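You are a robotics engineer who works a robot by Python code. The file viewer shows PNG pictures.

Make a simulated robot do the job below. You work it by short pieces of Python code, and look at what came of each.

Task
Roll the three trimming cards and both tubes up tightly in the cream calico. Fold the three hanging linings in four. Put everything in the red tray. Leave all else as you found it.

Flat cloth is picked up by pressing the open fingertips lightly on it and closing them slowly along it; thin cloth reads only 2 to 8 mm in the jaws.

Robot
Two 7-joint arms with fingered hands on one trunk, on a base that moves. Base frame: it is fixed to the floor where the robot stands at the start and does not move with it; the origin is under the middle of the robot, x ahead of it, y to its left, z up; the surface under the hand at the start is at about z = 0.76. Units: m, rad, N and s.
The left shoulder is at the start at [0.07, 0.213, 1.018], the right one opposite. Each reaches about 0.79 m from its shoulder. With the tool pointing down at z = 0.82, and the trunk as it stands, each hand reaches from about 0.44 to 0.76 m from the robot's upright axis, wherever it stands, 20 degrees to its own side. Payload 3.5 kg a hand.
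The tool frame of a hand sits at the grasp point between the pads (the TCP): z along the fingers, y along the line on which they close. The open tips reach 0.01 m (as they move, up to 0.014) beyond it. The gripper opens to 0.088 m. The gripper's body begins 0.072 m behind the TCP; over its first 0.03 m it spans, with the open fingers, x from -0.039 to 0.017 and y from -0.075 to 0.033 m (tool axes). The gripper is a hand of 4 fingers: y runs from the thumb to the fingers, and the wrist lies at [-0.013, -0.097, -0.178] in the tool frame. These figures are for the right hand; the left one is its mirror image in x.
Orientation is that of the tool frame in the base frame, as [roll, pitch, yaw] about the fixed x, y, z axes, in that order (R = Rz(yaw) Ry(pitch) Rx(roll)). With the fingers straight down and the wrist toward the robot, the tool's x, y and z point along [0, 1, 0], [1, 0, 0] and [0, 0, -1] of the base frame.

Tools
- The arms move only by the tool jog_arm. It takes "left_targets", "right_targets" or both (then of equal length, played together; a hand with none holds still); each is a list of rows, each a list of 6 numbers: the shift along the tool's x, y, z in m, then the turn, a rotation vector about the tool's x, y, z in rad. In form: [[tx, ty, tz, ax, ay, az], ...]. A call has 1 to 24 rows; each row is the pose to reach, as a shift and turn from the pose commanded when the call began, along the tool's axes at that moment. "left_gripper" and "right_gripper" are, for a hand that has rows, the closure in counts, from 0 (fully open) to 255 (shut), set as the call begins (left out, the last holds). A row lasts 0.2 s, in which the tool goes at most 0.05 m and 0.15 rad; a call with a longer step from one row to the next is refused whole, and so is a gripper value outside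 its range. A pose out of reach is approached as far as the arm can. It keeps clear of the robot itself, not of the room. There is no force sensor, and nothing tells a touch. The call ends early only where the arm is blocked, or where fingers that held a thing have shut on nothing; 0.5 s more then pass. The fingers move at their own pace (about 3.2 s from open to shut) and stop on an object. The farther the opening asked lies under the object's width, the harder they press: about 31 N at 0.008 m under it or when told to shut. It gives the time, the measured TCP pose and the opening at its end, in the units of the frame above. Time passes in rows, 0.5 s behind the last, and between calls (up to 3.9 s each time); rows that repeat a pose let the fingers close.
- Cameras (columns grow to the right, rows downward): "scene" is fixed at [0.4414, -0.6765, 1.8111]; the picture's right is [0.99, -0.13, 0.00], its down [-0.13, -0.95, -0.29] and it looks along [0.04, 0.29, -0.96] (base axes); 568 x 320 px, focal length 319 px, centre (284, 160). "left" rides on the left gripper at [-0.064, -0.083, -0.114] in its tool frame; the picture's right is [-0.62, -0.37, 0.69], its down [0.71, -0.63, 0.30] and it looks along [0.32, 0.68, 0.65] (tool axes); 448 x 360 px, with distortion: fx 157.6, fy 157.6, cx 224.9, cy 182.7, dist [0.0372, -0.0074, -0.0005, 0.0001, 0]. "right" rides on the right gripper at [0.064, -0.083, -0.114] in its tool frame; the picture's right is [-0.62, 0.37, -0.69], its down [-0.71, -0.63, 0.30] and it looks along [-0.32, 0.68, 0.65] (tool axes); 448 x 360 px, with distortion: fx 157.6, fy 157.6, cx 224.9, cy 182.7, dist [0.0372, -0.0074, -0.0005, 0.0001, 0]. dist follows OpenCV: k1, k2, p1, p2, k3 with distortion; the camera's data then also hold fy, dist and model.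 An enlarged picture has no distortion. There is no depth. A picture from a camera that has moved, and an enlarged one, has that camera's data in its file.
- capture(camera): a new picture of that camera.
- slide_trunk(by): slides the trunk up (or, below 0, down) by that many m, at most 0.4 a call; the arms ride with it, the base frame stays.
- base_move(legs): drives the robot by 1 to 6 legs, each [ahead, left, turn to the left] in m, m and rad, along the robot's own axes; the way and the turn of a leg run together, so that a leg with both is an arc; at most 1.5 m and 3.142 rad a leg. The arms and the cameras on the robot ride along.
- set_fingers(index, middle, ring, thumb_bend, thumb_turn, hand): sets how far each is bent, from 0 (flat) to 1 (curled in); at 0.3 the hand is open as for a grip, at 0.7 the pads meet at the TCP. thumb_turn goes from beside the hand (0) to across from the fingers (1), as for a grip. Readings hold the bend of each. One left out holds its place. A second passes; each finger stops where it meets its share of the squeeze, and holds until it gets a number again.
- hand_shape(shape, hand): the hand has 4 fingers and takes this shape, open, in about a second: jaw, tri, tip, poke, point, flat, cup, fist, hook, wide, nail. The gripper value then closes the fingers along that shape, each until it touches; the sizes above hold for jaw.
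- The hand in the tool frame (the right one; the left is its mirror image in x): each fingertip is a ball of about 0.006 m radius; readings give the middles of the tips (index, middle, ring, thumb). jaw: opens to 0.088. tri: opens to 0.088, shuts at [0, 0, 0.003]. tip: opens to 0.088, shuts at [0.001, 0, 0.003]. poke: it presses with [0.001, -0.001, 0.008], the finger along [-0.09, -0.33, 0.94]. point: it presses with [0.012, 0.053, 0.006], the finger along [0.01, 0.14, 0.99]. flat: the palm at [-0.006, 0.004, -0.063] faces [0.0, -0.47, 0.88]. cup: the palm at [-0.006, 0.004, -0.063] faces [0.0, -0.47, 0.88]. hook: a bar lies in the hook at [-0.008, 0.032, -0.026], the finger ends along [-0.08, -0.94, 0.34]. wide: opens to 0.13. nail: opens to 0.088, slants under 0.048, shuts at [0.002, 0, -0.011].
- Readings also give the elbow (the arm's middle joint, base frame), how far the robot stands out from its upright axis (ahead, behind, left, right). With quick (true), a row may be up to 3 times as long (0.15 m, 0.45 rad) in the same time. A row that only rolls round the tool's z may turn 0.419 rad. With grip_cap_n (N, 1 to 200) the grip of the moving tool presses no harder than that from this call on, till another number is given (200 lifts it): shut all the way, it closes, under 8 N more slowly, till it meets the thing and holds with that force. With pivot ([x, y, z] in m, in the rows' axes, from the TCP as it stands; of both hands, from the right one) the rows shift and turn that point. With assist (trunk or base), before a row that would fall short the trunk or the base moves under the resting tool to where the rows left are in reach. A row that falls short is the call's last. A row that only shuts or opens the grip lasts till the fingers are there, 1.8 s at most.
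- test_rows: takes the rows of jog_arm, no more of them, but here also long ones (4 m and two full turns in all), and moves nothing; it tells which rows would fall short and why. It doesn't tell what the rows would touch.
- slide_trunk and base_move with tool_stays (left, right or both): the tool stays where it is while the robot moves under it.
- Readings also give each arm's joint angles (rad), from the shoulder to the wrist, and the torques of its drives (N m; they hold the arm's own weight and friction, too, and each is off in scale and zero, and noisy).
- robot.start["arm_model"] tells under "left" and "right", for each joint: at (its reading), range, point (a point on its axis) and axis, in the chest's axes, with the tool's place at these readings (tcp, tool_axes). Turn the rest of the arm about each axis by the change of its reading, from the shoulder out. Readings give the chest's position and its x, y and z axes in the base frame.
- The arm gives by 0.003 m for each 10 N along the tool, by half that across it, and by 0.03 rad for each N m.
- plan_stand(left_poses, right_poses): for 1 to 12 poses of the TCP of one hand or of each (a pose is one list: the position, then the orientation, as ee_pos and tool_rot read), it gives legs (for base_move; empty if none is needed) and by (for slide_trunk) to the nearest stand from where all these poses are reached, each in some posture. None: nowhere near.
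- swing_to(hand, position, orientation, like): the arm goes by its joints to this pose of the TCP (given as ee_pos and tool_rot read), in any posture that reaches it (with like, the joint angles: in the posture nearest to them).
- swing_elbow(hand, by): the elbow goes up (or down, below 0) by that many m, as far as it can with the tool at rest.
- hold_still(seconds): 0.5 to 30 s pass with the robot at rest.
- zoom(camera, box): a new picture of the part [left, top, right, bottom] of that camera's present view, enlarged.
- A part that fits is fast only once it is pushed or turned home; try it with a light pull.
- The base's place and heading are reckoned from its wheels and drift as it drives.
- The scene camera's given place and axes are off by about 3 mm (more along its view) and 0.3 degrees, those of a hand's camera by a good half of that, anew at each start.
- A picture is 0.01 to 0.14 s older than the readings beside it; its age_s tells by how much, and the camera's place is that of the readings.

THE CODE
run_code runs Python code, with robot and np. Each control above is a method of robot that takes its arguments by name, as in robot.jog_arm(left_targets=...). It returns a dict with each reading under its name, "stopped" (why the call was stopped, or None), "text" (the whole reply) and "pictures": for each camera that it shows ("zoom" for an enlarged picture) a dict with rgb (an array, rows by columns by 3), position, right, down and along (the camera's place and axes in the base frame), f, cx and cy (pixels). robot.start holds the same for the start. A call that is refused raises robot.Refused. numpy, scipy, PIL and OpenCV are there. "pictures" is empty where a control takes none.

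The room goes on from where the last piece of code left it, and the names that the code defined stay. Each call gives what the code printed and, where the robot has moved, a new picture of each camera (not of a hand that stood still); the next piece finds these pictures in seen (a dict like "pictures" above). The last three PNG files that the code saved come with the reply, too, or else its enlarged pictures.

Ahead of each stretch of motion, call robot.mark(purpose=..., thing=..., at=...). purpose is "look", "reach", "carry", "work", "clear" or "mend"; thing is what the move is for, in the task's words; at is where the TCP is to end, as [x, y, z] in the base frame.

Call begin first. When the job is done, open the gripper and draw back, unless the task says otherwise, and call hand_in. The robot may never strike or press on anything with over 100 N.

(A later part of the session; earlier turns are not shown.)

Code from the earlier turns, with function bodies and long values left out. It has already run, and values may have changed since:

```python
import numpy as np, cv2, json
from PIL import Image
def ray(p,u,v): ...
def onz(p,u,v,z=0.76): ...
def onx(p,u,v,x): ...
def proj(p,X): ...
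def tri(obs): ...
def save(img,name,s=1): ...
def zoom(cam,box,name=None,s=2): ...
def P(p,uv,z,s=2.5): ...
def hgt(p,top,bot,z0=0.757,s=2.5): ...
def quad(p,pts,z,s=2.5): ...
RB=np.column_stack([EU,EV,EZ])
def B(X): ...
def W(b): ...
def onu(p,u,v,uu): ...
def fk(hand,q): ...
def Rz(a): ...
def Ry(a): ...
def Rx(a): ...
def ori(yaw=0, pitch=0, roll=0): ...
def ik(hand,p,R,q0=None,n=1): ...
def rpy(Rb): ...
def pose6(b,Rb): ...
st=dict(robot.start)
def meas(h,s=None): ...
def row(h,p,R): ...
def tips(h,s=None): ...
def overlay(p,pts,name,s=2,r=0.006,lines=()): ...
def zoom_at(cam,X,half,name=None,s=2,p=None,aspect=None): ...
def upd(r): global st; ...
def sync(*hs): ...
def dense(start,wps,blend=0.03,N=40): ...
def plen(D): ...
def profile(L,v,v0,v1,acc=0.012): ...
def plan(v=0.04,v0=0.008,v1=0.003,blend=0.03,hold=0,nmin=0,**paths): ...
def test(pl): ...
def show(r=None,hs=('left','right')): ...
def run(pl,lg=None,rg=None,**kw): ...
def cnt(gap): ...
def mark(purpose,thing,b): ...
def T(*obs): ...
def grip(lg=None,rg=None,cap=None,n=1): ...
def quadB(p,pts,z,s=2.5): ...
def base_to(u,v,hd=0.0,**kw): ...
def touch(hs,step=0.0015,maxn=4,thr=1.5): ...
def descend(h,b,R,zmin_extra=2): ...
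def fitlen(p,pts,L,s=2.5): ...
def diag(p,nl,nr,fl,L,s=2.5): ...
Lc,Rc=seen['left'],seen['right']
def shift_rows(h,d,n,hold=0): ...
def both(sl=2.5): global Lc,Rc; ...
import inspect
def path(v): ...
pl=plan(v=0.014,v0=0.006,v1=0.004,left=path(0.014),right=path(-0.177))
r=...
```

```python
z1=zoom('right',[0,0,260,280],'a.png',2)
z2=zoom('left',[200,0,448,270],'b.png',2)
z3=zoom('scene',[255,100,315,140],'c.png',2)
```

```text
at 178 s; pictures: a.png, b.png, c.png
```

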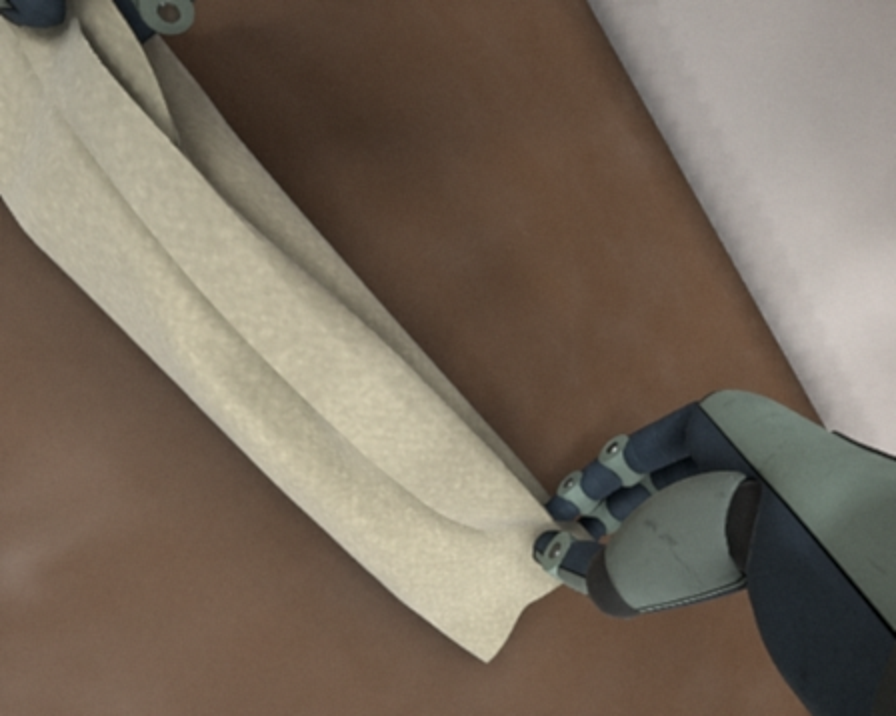

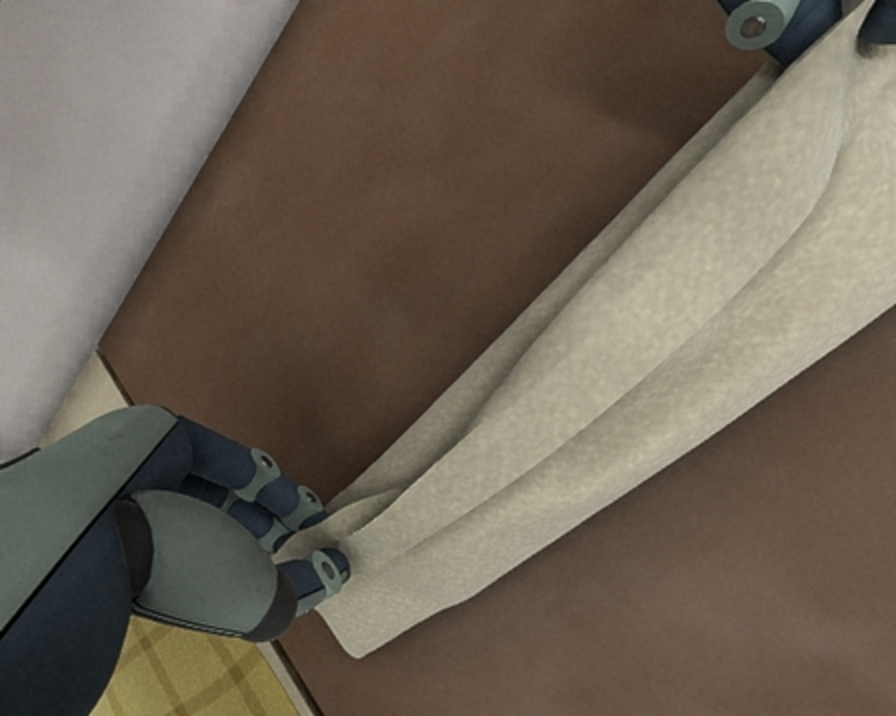

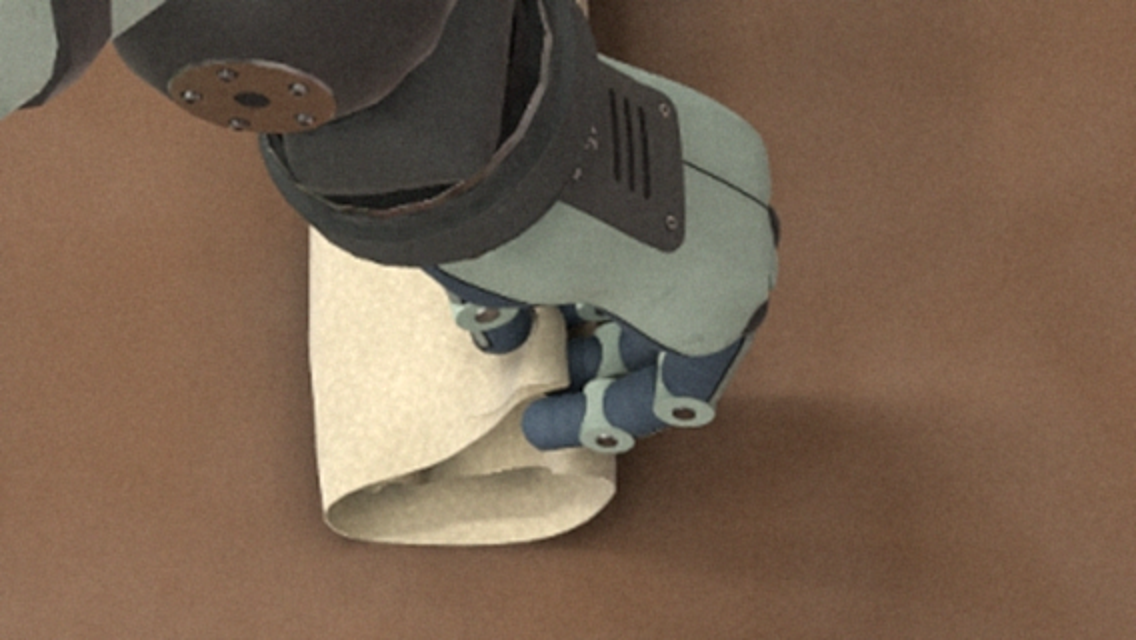

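```python
for px,z in [((323,522),0.768),((616,490),0.775),((450,545),0.759),((308,235),0.775),((565,385),0.806)]:
    print(px, P(z3,px,z,s=2))
zz=zoom('scene',[255,58,315,98],'c.png',2)
print(st['right_fingertips'],st['left_fingertips'])
```

```text
(323, 522) [ 0.4473 -0.2518  0.768 ]
(616, 490) [ 0.5116 -0.2556  0.775 ]
(450, 545) [ 0.4746 -0.2573  0.759 ]
(308, 235) [ 0.4522 -0.1862  0.775 ]
(565, 385) [ 0.502  -0.2429  0.806 ]
[[0.0054, 0.0057, 0.0019], [-0.0092, 0.0065, 0.0028], [-0.0231, 0.0041, -0.0005], [0.0006, -0.0048, -0.0005]] [[-0.0051, 0.0084, 0.0012], [0.0093, 0.0078, 0.0014], [0.023, 0.0049, 0.0001], [-0.0012, -0.0042, -0.0002]]
at 178 s; pictures: c.png
```

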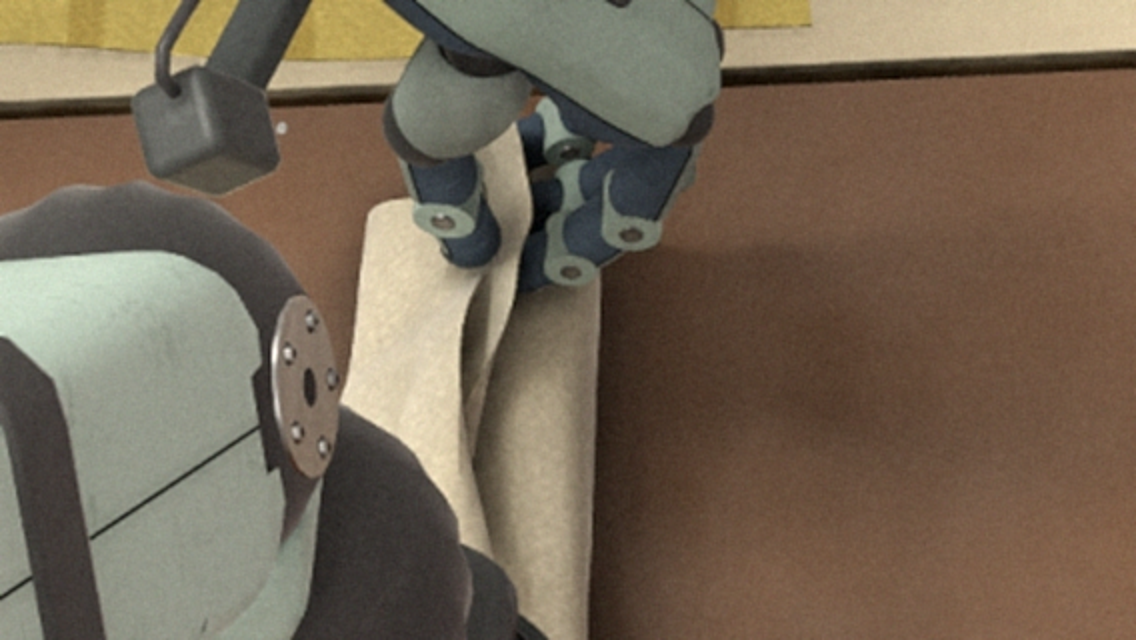

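```python
mark('work','cream calico',(0.545,-0.177,0.795))
def path(v):
    return [((0.53,v,0.805),ori(0,-21),0.01),((0.545,v,0.795),ori(0,-26))]
pl=plan(v=0.008,v0=0.005,v1=0.004,left=path(0.014),right=path(-0.177))
r=test(pl); print(r['text'][:100])
if 'every row' in r['text']:
    r=run(pl)
z3=zoom('scene',[245,60,345,140],'c.png',2); both()
```

```text
7 rows: every row is in reach
every row is in reach
left fingertips at the last pose, as now bent (base frame): [[0.55, -0.038, 0.
left B [0.5447 0.0129 0.795 ] err mm [-0.3 -1.1  0. ] rot [-0.  -0.3 -0.1] gap 0.0085 q [ 1.72  0.17  0.73  1.17  0.75 -0.25 -0.44]
right B [ 0.5449 -0.177   0.7951] err mm [-0.1 -0.   0.1] rot [-0.2 -0.1 -0. ] gap 0.0065 q [ 1.68 -0.03  0.74  1.03  0.78 -0.31 -0.34]
t 179.5 chest [-0.0209, -0.1179, 1.1662] stopped None
at 179 s; pictures: scene, right, left, c.png, a.png, b.png
```

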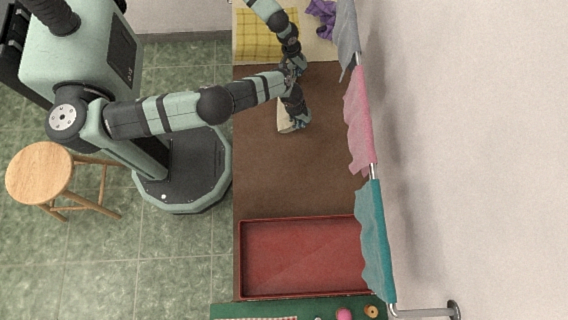

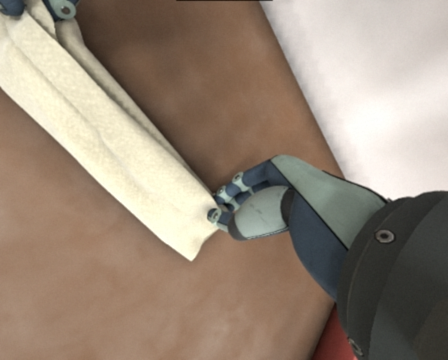

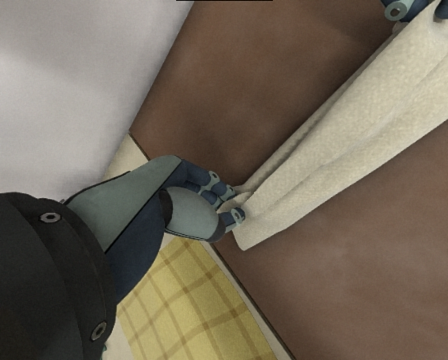

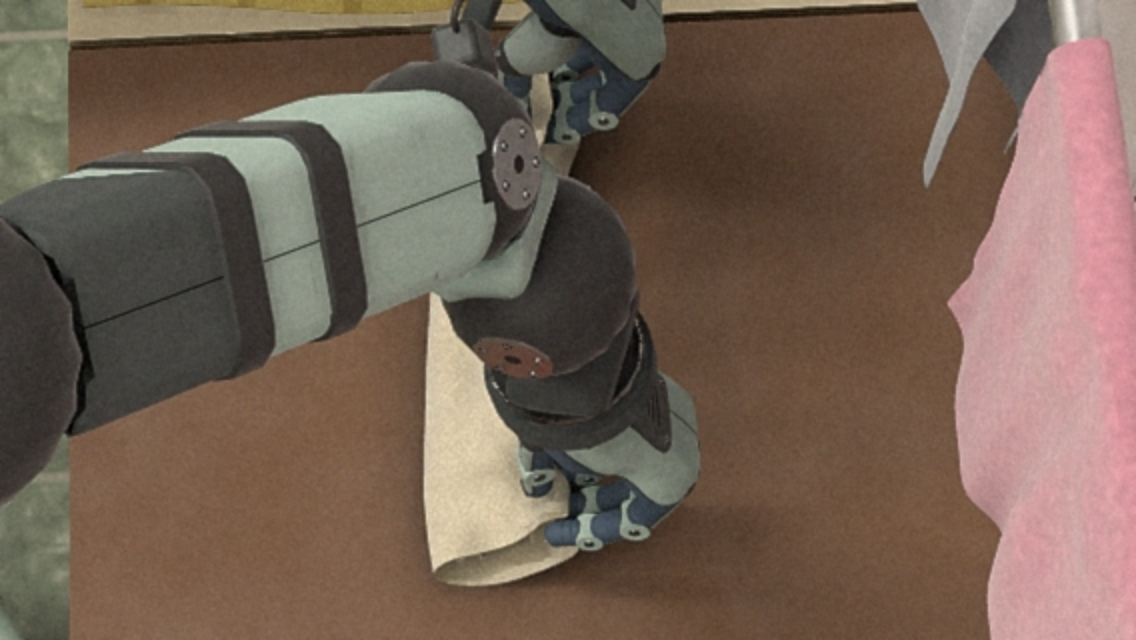

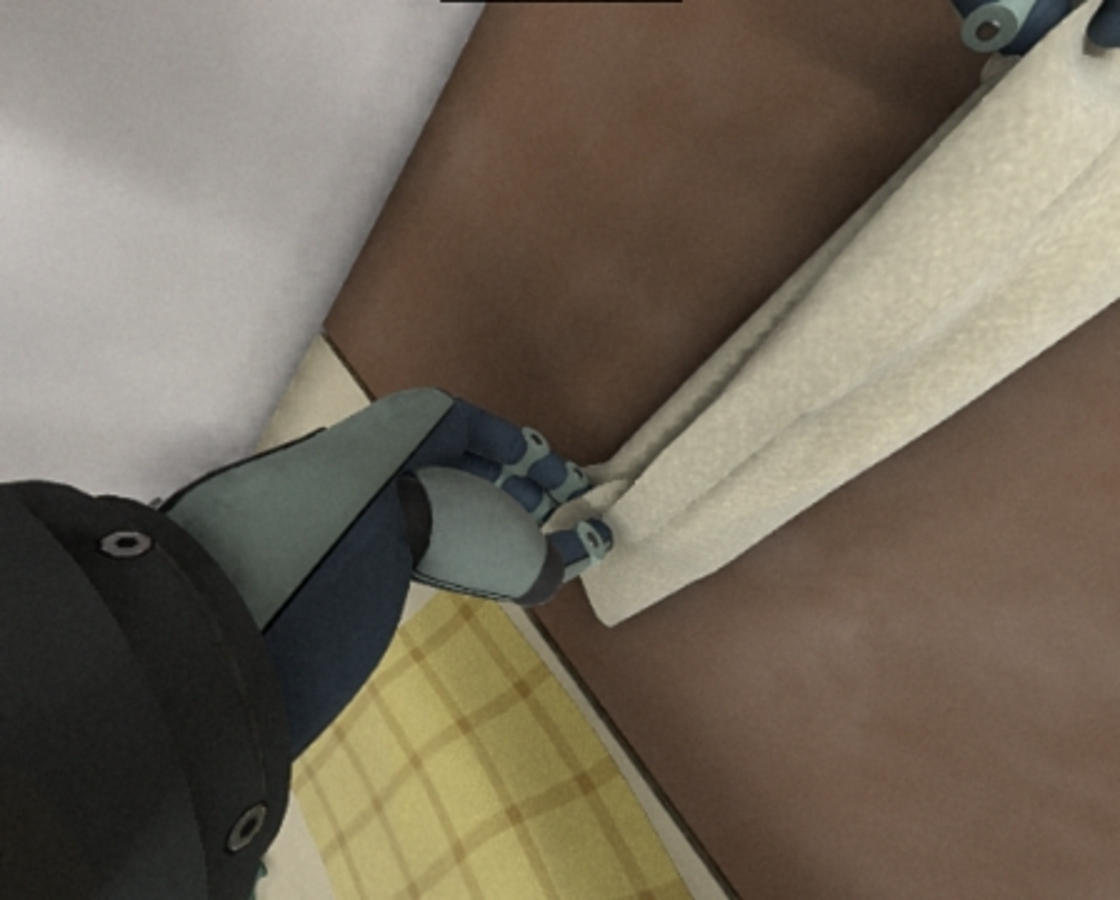

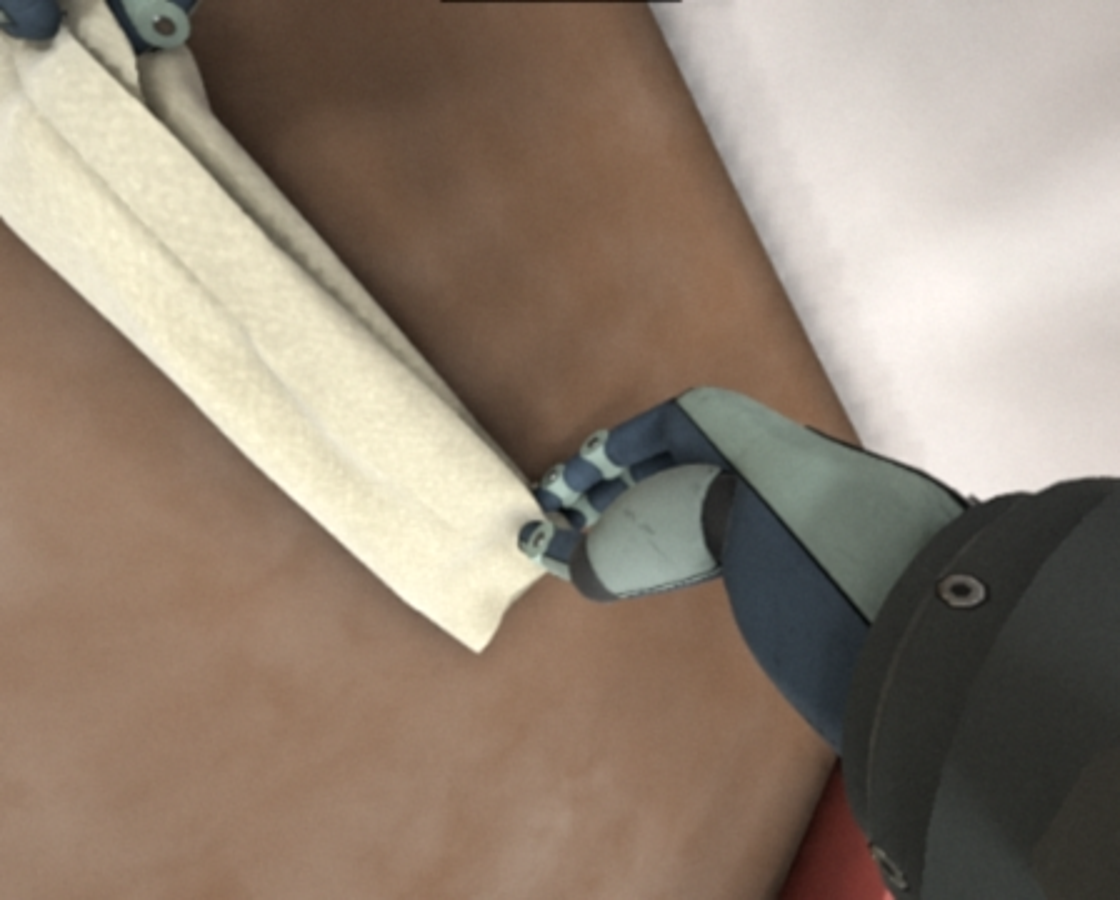

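```python
for px,z in [((432,575),0.768),((578,548),0.772),((425,450),0.772),((430,300),0.772),((580,150),0.772)]:
    print(px, B(P(z3,px,z,s=2)))
# silhouettes in hand cams
for z in (0.765,0.772,0.78):
    print('z',z)
    print(' R near',[B(P(Rc,p,z)).round(3).tolist() for p in [(0,215),(200,405),(410,605),(480,652)]])
    print(' R far ',[B(P(Rc,p,z)).round(3).tolist() for p in [(195,60),(215,115),(380,310),(520,470)]])
    print(' L near',[B(P(Lc,p,z)).round(3).tolist() for p in [(610,626),(715,570),(920,435),(1119,300)]])
    print(' L far ',[B(P(Lc,p,z)).round(3).tolist() for p in [(610,460),(760,305),(985,80)]])
print(B(Lc['position']),B(Rc['position']))
z1=zoom('right',[0,0,260,280],'a.png',2)
z2=zoom('left',[200,0,448,270],'b.png',2)
z4=zoom('scene',[270,100,320,140],'c.png',2)
```

```text
(432, 575) [ 0.4965 -0.2112  0.768 ]
(578, 548) [ 0.561  -0.2031  0.772 ]
(425, 450) [ 0.4959 -0.153   0.772 ]
(430, 300) [ 0.5012 -0.0789  0.772 ]
(580, 150) [ 0.5736 -0.0051  0.772 ]
z 0.765
 R near [[0.505, -0.007, 0.765], [0.5, -0.07, 0.765], [0.492, -0.168, 0.765], [0.494, -0.206, 0.765]]
 R far  [[0.576, 0.008, 0.765], [0.569, -0.006, 0.765], [0.565, -0.077, 0.765], [0.562, -0.163, 0.765]]
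 L near [[0.511, 0.05, 0.765], [0.501, -0.004, 0.765], [0.494, -0.085, 0.765], [0.49, -0.139, 0.765]]
 L far  [[0.564, -0.004, 0.765], [0.562, -0.089, 0.765], [0.559, -0.171, 0.765]]
z 0.772
 R near [[0.506, -0.011, 0.772], [0.501, -0.071, 0.772], [0.493, -0.165, 0.772], [0.495, -0.202, 0.772]]
 R far  [[0.574, 0.003, 0.772], [0.567, -0.011, 0.772], [0.563, -0.079, 0.772], [0.561, -0.16, 0.772]]
 L near [[0.512, 0.046, 0.772], [0.502, -0.006, 0.772], [0.495, -0.083, 0.772], [0.491, -0.135, 0.772]]
 L far  [[0.562, -0.006, 0.772], [0.56, -0.088, 0.772], [0.557, -0.166, 0.772]]
z 0.78
 R near [[0.507, -0.016, 0.78], [0.502, -0.073, 0.78], [0.494, -0.163, 0.78], [0.496, -0.197, 0.78]]
 R far  [[0.571, -0.003, 0.78], [0.565, -0.016, 0.78], [0.561, -0.08, 0.78], [0.559, -0.158, 0.78]]
 L near [[0.512, 0.041, 0.78], [0.503, -0.008, 0.78], [0.496, -0.082, 0.78], [0.492, -0.131, 0.78]]
 L far  [[0.56, -0.009, 0.78], [0.558, -0.086, 0.78], [0.555, -0.16, 0.78]]
[ 0.5189 -0.0504  0.9351] [ 0.5194 -0.1109  0.9342]
at 179 s; pictures: a.png, b.png, c.png
```

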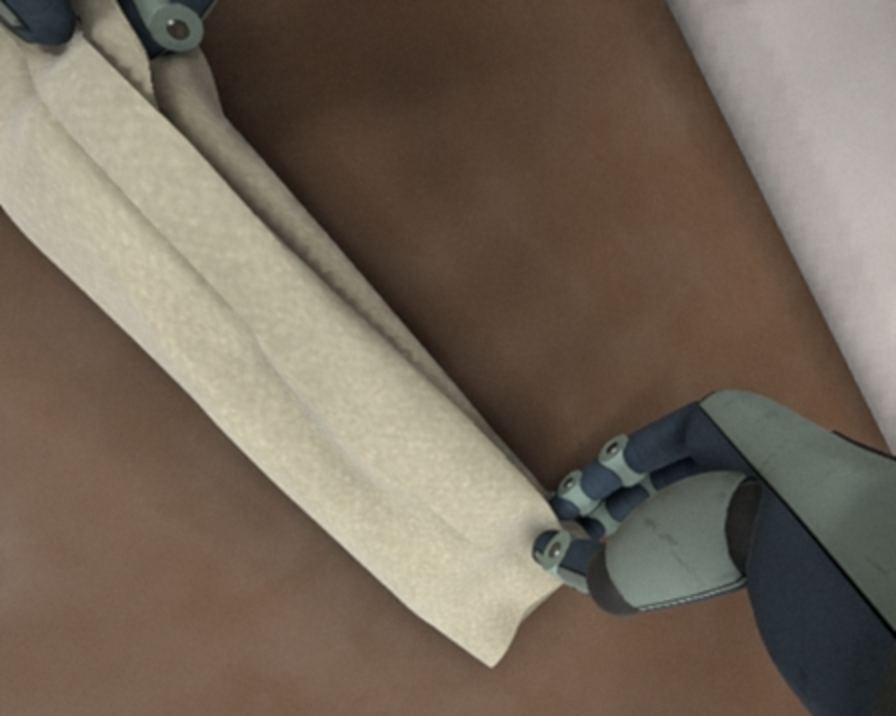

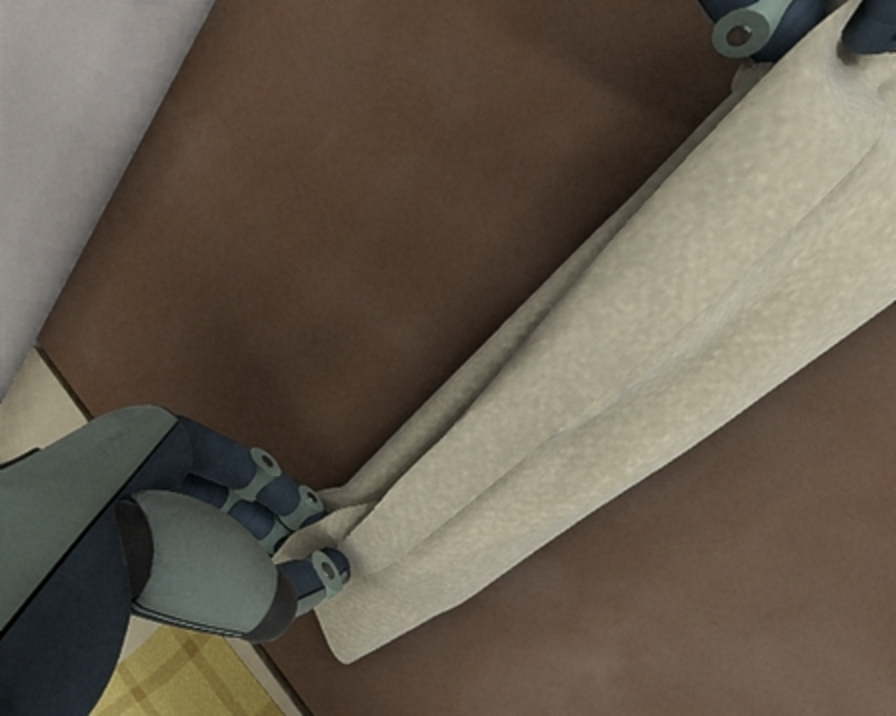

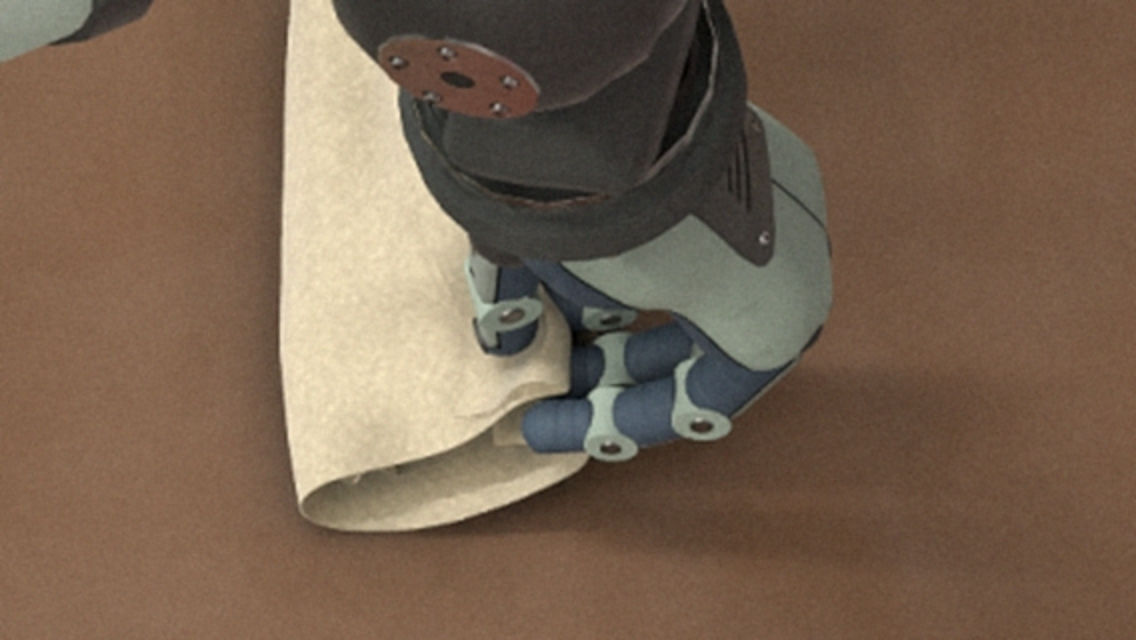

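```python
import cv2
from scipy.ndimage import gaussian_filter, uniform_filter
def projb(p,Xb):
    X=(Xb@RB.T) if np.allclose(W(np.array([1.,0,0])),RB@np.array([1.,0,0])) else None
    d=X-np.array(p['position'])
    x=d@np.array(p['right']);y=d@np.array(p['down']);z=d@np.array(p['along'])
    a=x/z;b=y/z
    if 'dist' in p and p['dist'] is not None:
        k1,k2,p1,p2,k3=p['dist'];r2=a*a+b*b;s=1+k1*r2+k2*r2*r2+k3*r2**3
        a,b=a*s+2*p1*a*b+p2*(r2+2*a*a),b*s+p1*(r2+2*b*b)+2*p2*a*b
    return a*p['f']+p['cx'],b*p.get('fy',p['f'])+p['cy']
def ortho(p,ur,vr,z,res=0.0004):
    U,V=np.meshgrid(np.arange(ur[0],ur[1],res),np.arange(vr[1],vr[0],-res))
    X=np.stack([U,V,np.full_like(U,z)],-1)
    a,b=projb(p,X)
    return cv2.remap(np.asarray(p['rgb']).astype(np.float32),a.astype(np.float32),b.astype(np.float32),cv2.INTER_LINEAR)
def boxfor(p,c,half):
    a,b=projb(p,np.array([c]));a=float(a[0]);b=float(b[0]);return [int(a-half),int(b-half*0.8),int(a+half),int(b+half*0.8)]
bl=boxfor(Lc,[0.53,-0.08,0.785],55);br=boxfor(Rc,[0.53,-0.08,0.785],55);print(bl,br)
zl=zoom('left',bl,'a.png',2);zr=zoom('right',br,'b.png',2)
def sweep(zl,zr,ur,vr,zs,win=(60,12),res=0.0004):
    S=[]
    for z in zs:
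        a=ortho(zl,ur,vr,z,res).mean(2);b=ortho(zr,ur,vr,z,res).mean(2)
        a=gaussian_filter(a,0.8)-gaussian_filter(a,4);b=gaussian_filter(b,0.8)-gaussian_filter(b,4)
        S.append(uniform_filter(a*b,win)/np.sqrt(uniform_filter(a*a,win)*uniform_filter(b*b,win)+1e-6))
    return np.array(S)
zs=np.arange(0.752,0.815,0.001)
S=sweep(zl,zr,(0.485,0.575),(-0.10,-0.06),zs)
m=S[:,S.shape[1]//2,:]
for i in range(0,m.shape[1],10): print(round(0.485+i*0.0004,3),round(zs[m[:,i].argmax()],3),round(m[:,i].max(),2))
im=np.clip(m[::-1]*255,0,255).astype(np.uint8)
cv2.imwrite('c.png',cv2.resize(im,(im.shape[1]*4,im.shape[0]*10),interpolation=cv2.INTER_NEAREST))
```

```text
[271, 102, 381, 190] [65, 100, 175, 188]
0.485 0.775 0.97
0.489 0.775 0.95
0.493 0.776 0.46
0.497 0.804 -0.01
0.501 0.761 0.32
0.505 0.799 0.23
0.509 0.778 0.28
0.513 0.764 0.25
0.517 0.762 0.07
0.521 0.814 0.22
0.525 0.753 0.09
0.529 0.804 0.36
0.533 0.795 0.21
0.537 0.803 0.42
0.541 0.802 0.38
0.545 0.768 0.52
0.549 0.752 0.34
0.553 0.792 0.11
0.557 0.776 0.29
0.561 0.76 0.43
0.565 0.778 0.3
0.569 0.762 0.35
0.573 0.763 0.67
at 179 s; pictures: a.png, b.png, c.png
```

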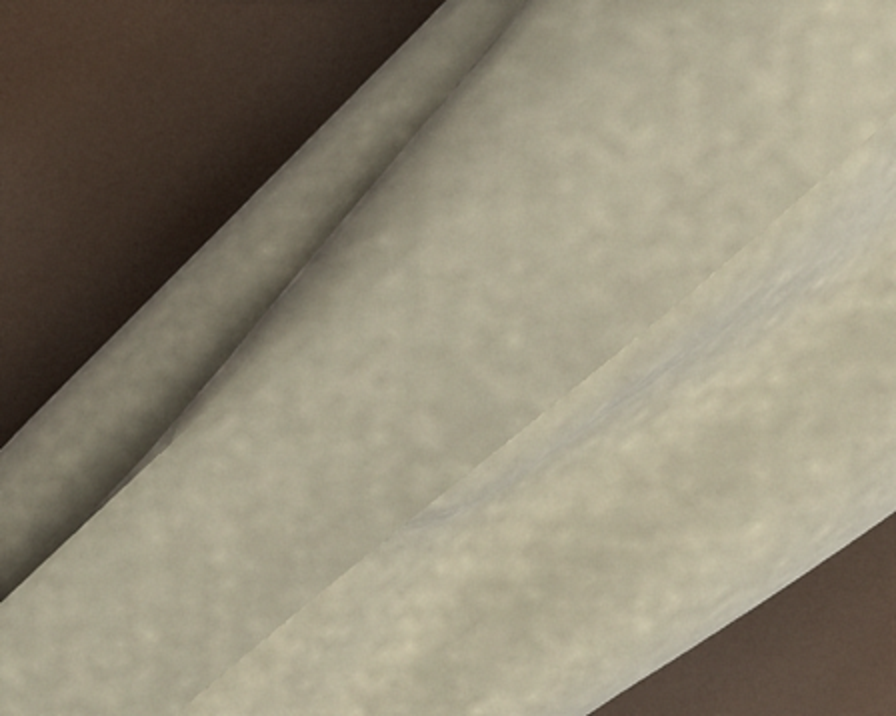

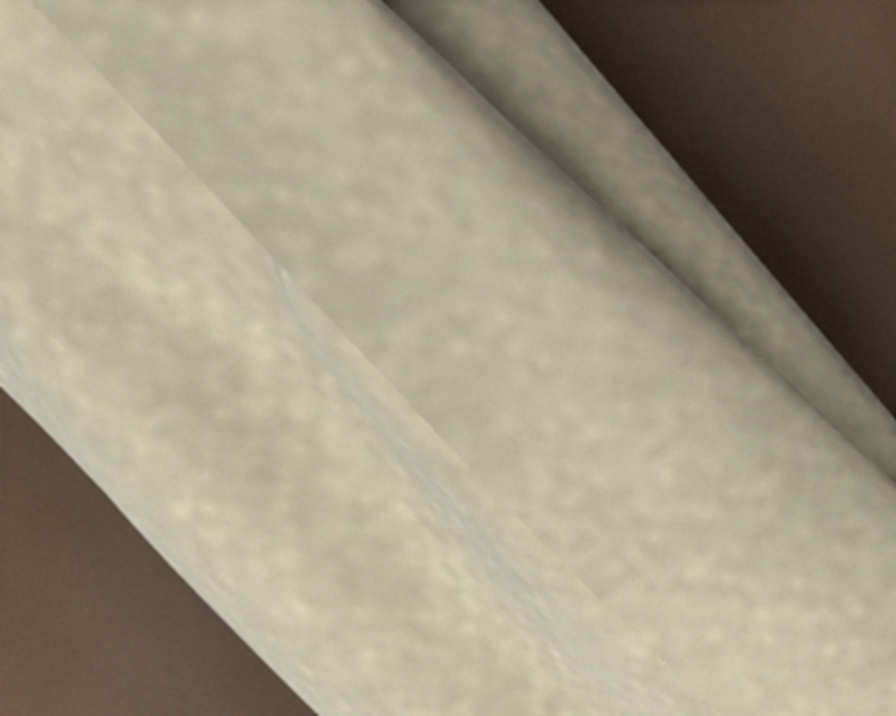

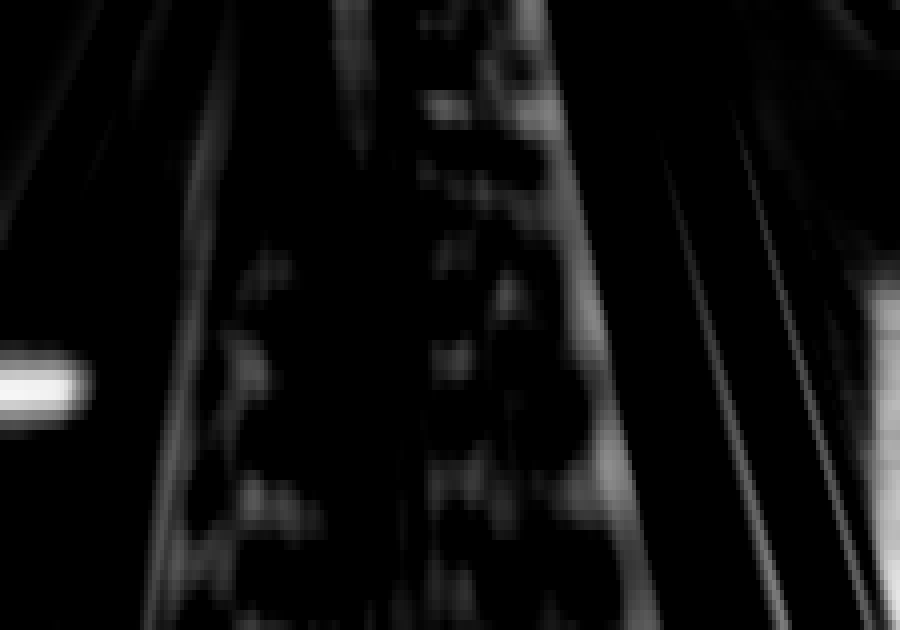

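```python
def ncc_off(zl,zr,ur,vr,z,rng=0.008,res=0.0003,s1=1,s2=6):
    f=lambda a:gaussian_filter(a,s1)-gaussian_filter(a,s2)
    a=f(ortho(zl,ur,vr,z,res).mean(2));b=f(ortho(zr,(ur[0]-rng,ur[1]+rng),(vr[0]-2*rng,vr[1]+2*rng),z,res).mean(2))
    m=cv2.matchTemplate(b,a,cv2.TM_CCOEFF_NORMED);iy,ix=np.unravel_index(m.argmax(),m.shape)
    return round(float(m.max()),2),round(ix*res-rng,4),round(2*rng-iy*res,4)
for u0 in np.arange(0.502,0.548,0.004):
    print(round(u0,3),[ (z,)+ncc_off(zl,zr,(u0,u0+0.007),(-0.092,-0.068),z) for z in (0.785,0.795)])
# table
bl=boxfor(Lc,[0.45,-0.08,0.758],50);br=boxfor(Rc,[0.45,-0.08,0.758],50)
tl=zoom('left',bl,'a.png',2);tr=zoom('right',br,'b.png',2)
print(ncc_off(tl,tr,(0.43,0.47),(-0.105,-0.055),0.758,s1=4,s2=25))
```

```text
0.502 [(0.785, 0.89, np.float64(0.0031), np.float64(-0.0056)), (0.795, 0.69, np.float64(0.0031), np.float64(-0.0092))]
0.506 [(0.785, 0.91, np.float64(0.0031), np.float64(-0.0053)), (0.795, 0.88, np.float64(0.0028), np.float64(-0.0092))]
0.51 [(0.785, 0.88, np.float64(0.0031), np.float64(-0.005)), (0.795, 0.88, np.float64(0.0031), np.float64(-0.0089))]
0.514 [(0.785, 0.67, np.float64(0.0031), np.float64(-0.0047)), (0.795, 0.71, np.float64(0.0028), np.float64(-0.0086))]
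0.518 [(0.785, 0.76, np.float64(0.0037), np.float64(0.0043)), (0.795, 0.77, np.float64(0.0037), np.float64(-0.0002))]
0.522 [(0.785, 0.79, np.float64(0.0037), np.float64(0.0046)), (0.795, 0.77, np.float64(0.0037), np.float64(0.0001))]
0.526 [(0.785, 0.86, np.float64(0.0037), np.float64(0.0049)), (0.795, 0.88, np.float64(0.0037), np.float64(0.0004))]
0.53 [(0.785, 0.83, np.float64(0.0037), np.float64(0.0052)), (0.795, 0.84, np.float64(0.0037), np.float64(0.0007))]
0.534 [(0.785, 0.63, np.float64(0.004), np.float64(0.0055)), (0.795, 0.7, np.float64(0.0079), np.float64(0.0061))]
0.538 [(0.785, 0.77, np.float64(0.0064), np.float64(0.0085)), (0.795, 0.87, np.float64(0.004), np.float64(0.0007))]
0.542 [(0.785, 0.9, np.float64(0.0037), np.float64(0.0046)), (0.795, 0.94, np.float64(0.0034), np.float64(-0.0002))]
0.546 [(0.785, 0.9, np.float64(0.0037), np.float64(-0.0014)), (0.795, 0.77, np.float64(0.0043), np.float64(-0.0161))]
Traceback (most recent call last):
  File "code91", line 11, in <module>
    tl=zoom('left',bl,'a.png',2);tr=zoom('right',br,'b.png',2)
  File "code2", line 35, in zoom
    p=robot.zoom(camera=cam,box=box)['pictures']['zoom']
      ~~~~~~~~~~^^^^^^^^^^^^^^^^^^^^
Refused: 464 is not a number from 0 to 448
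at 179 s; pictures: none, as the robot has not moved
```

```python
def boxfor(p,c,half):
    a,b=projb(p,np.array([c]));a=float(a[0]);b=float(b[0])
    H,Wd=np.asarray(p['rgb']).shape[:2]
    a=min(max(a,half),Wd-half);b=min(max(b,half*0.8),H-half*0.8)
    return [int(a-half),int(b-half*0.8),int(a+half),int(b+half*0.8)]
for uc in (0.46,0.60):
    bl=boxfor(Lc,[uc,-0.08,0.758],50);br=boxfor(Rc,[uc,-0.08,0.758],50)
    tl=zoom('left',bl,'a.png',2);tr=zoom('right',br,'b.png',2)
    print(uc,ncc_off(tl,tr,(uc-0.017,uc+0.017),(-0.105,-0.055),0.758,s1=4,s2=25))
for u0 in (0.550,0.552,0.554): print(u0,[ (z,)+ncc_off(zl,zr,(u0,u0+0.004),(-0.092,-0.068),z) for z in (0.775,0.785)])
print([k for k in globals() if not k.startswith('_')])
```

```text
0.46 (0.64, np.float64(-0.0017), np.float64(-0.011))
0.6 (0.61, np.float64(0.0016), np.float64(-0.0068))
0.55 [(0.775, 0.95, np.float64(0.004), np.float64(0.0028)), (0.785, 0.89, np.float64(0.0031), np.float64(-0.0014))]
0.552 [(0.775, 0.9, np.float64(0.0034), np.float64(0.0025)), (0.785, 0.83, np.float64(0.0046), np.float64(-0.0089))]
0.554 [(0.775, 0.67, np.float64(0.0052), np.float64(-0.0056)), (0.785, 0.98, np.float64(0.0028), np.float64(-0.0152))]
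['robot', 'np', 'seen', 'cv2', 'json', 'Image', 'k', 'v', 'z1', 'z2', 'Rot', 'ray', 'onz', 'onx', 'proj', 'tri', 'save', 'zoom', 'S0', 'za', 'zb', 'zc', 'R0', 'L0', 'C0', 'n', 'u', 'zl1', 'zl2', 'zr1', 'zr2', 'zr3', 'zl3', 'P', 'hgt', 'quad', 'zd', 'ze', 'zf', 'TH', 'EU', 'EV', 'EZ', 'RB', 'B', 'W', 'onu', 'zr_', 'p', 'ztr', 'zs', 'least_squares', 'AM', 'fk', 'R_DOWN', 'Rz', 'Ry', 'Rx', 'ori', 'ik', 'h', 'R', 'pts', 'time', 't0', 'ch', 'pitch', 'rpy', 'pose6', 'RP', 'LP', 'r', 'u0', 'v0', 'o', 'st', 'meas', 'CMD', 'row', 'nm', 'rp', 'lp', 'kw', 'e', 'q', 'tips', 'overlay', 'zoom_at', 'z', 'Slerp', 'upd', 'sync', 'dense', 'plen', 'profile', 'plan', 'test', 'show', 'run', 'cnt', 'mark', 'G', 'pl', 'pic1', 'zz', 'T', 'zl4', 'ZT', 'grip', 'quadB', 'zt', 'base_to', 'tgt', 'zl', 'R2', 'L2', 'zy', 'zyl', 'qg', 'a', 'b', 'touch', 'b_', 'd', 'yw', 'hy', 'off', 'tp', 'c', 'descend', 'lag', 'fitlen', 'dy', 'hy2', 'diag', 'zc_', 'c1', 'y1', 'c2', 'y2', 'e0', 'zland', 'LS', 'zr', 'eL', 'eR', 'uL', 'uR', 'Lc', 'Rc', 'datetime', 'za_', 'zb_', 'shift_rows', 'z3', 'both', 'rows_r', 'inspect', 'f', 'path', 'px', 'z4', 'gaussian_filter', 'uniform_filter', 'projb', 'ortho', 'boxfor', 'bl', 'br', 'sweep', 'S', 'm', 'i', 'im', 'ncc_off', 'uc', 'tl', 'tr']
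at 179 s; pictures: a.png, b.png
```

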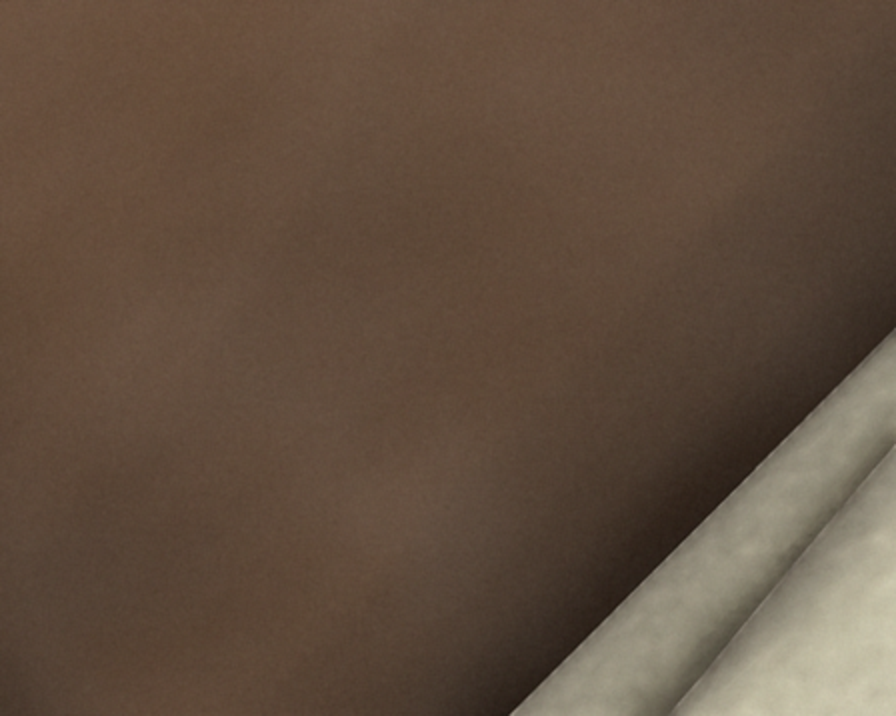

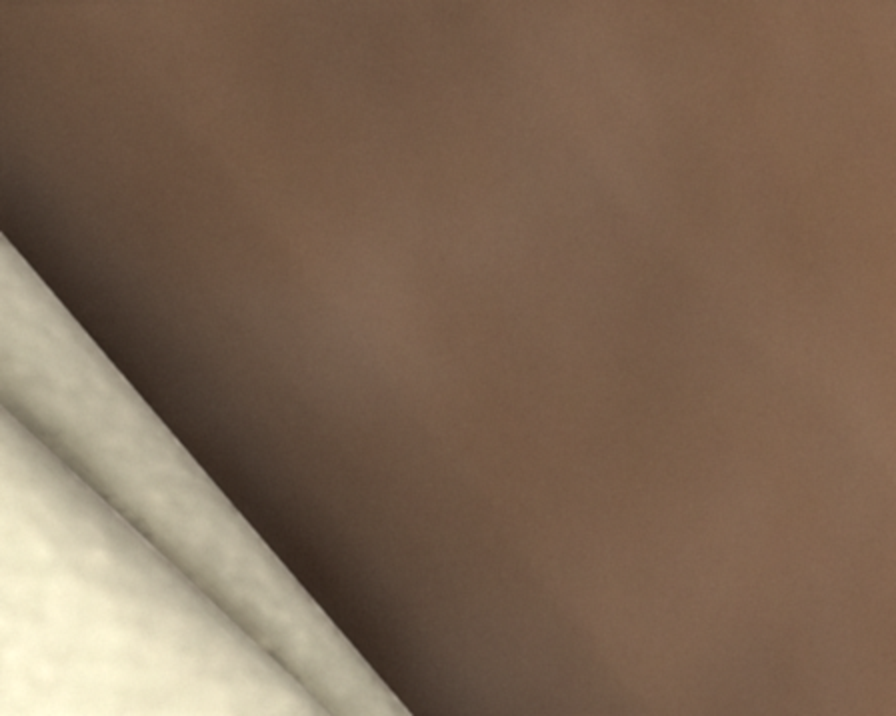

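```python
names=['za','zb','zc','zd','zt','zy','zyl','za_','zb_','zc_','zl4','ZT']
ims=[]
for n_ in names:
    p_=globals()[n_]
    if isinstance(p_,dict) and 'rgb' in p_:
        im=cv2.resize(np.asarray(p_['rgb']).astype(np.uint8),(448,300)); cv2.putText(im,n_,(5,25),0,0.8,(255,255,0),2); ims.append(im)
    else: print(n_,type(p_))
while len(ims)%3: ims.append(np.zeros_like(ims[0]))
M=np.vstack([np.hstack(ims[i:i+3]) for i in range(0,len(ims),3)])
Image.fromarray(M).save('c.png')
```

```text
zt <class 'float'>
zc_ <class 'numpy.float64'>
ZT <class 'float'>
at 179 s; pictures: c.png
```

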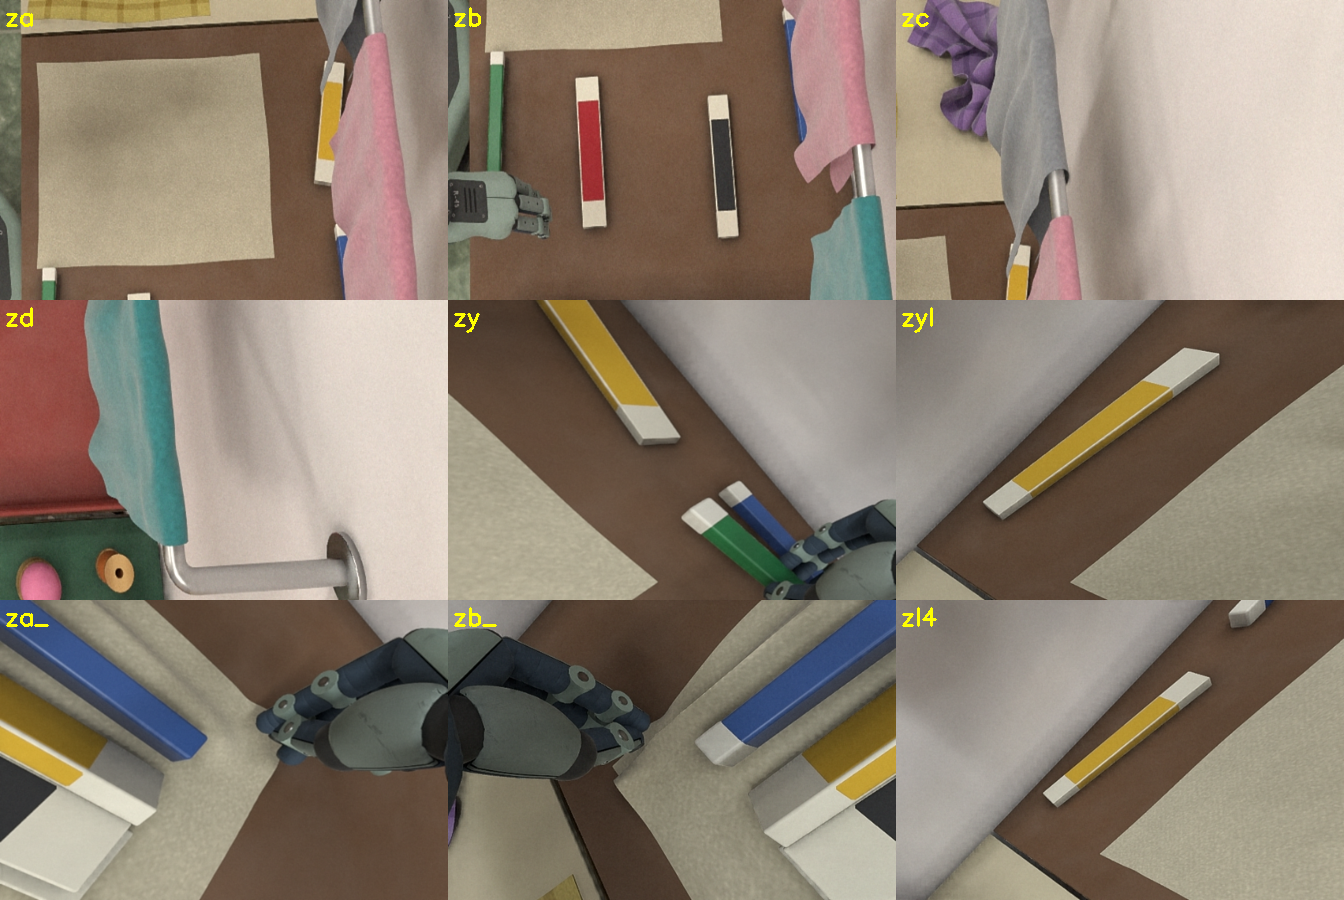

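```python
mark('work','cream calico',(0.546,-0.177,0.799))
pl=plan(v=0.001,v0=0.001,v1=0.001,nmin=6,left=[((0.546,0.014,0.799),ori(0,-24))],right=[((0.546,-0.177,0.799),ori(0,-24))])
print(len(pl['left_targets']) if 'left_targets' in pl else {k:len(v) for k,v in pl.items()})
r=run(pl,lg=cnt(0.055),rg=cnt(0.055))
z3=zoom('scene',[245,60,345,140],'c.png',2); both()
```

```text
{'left': 11, 'right': 11}
left B [0.5465 0.0139 0.7987] err mm [ 0.5 -0.1 -0.3] rot [-0.2  0.3 -0.1] gap 0.0546 q [ 1.73  0.19  0.74  1.21  0.74 -0.21 -0.44]
right B [ 0.5465 -0.1775  0.7989] err mm [ 0.5 -0.5 -0.1] rot [-0.1  0.2 -0.1] gap 0.0559 q [ 1.7  -0.01  0.74  1.08  0.78 -0.26 -0.32]
t 181.9 chest [-0.0209, -0.1181, 1.1662] stopped None
at 182 s; pictures: scene, right, left, c.png, a.png, b.png
```

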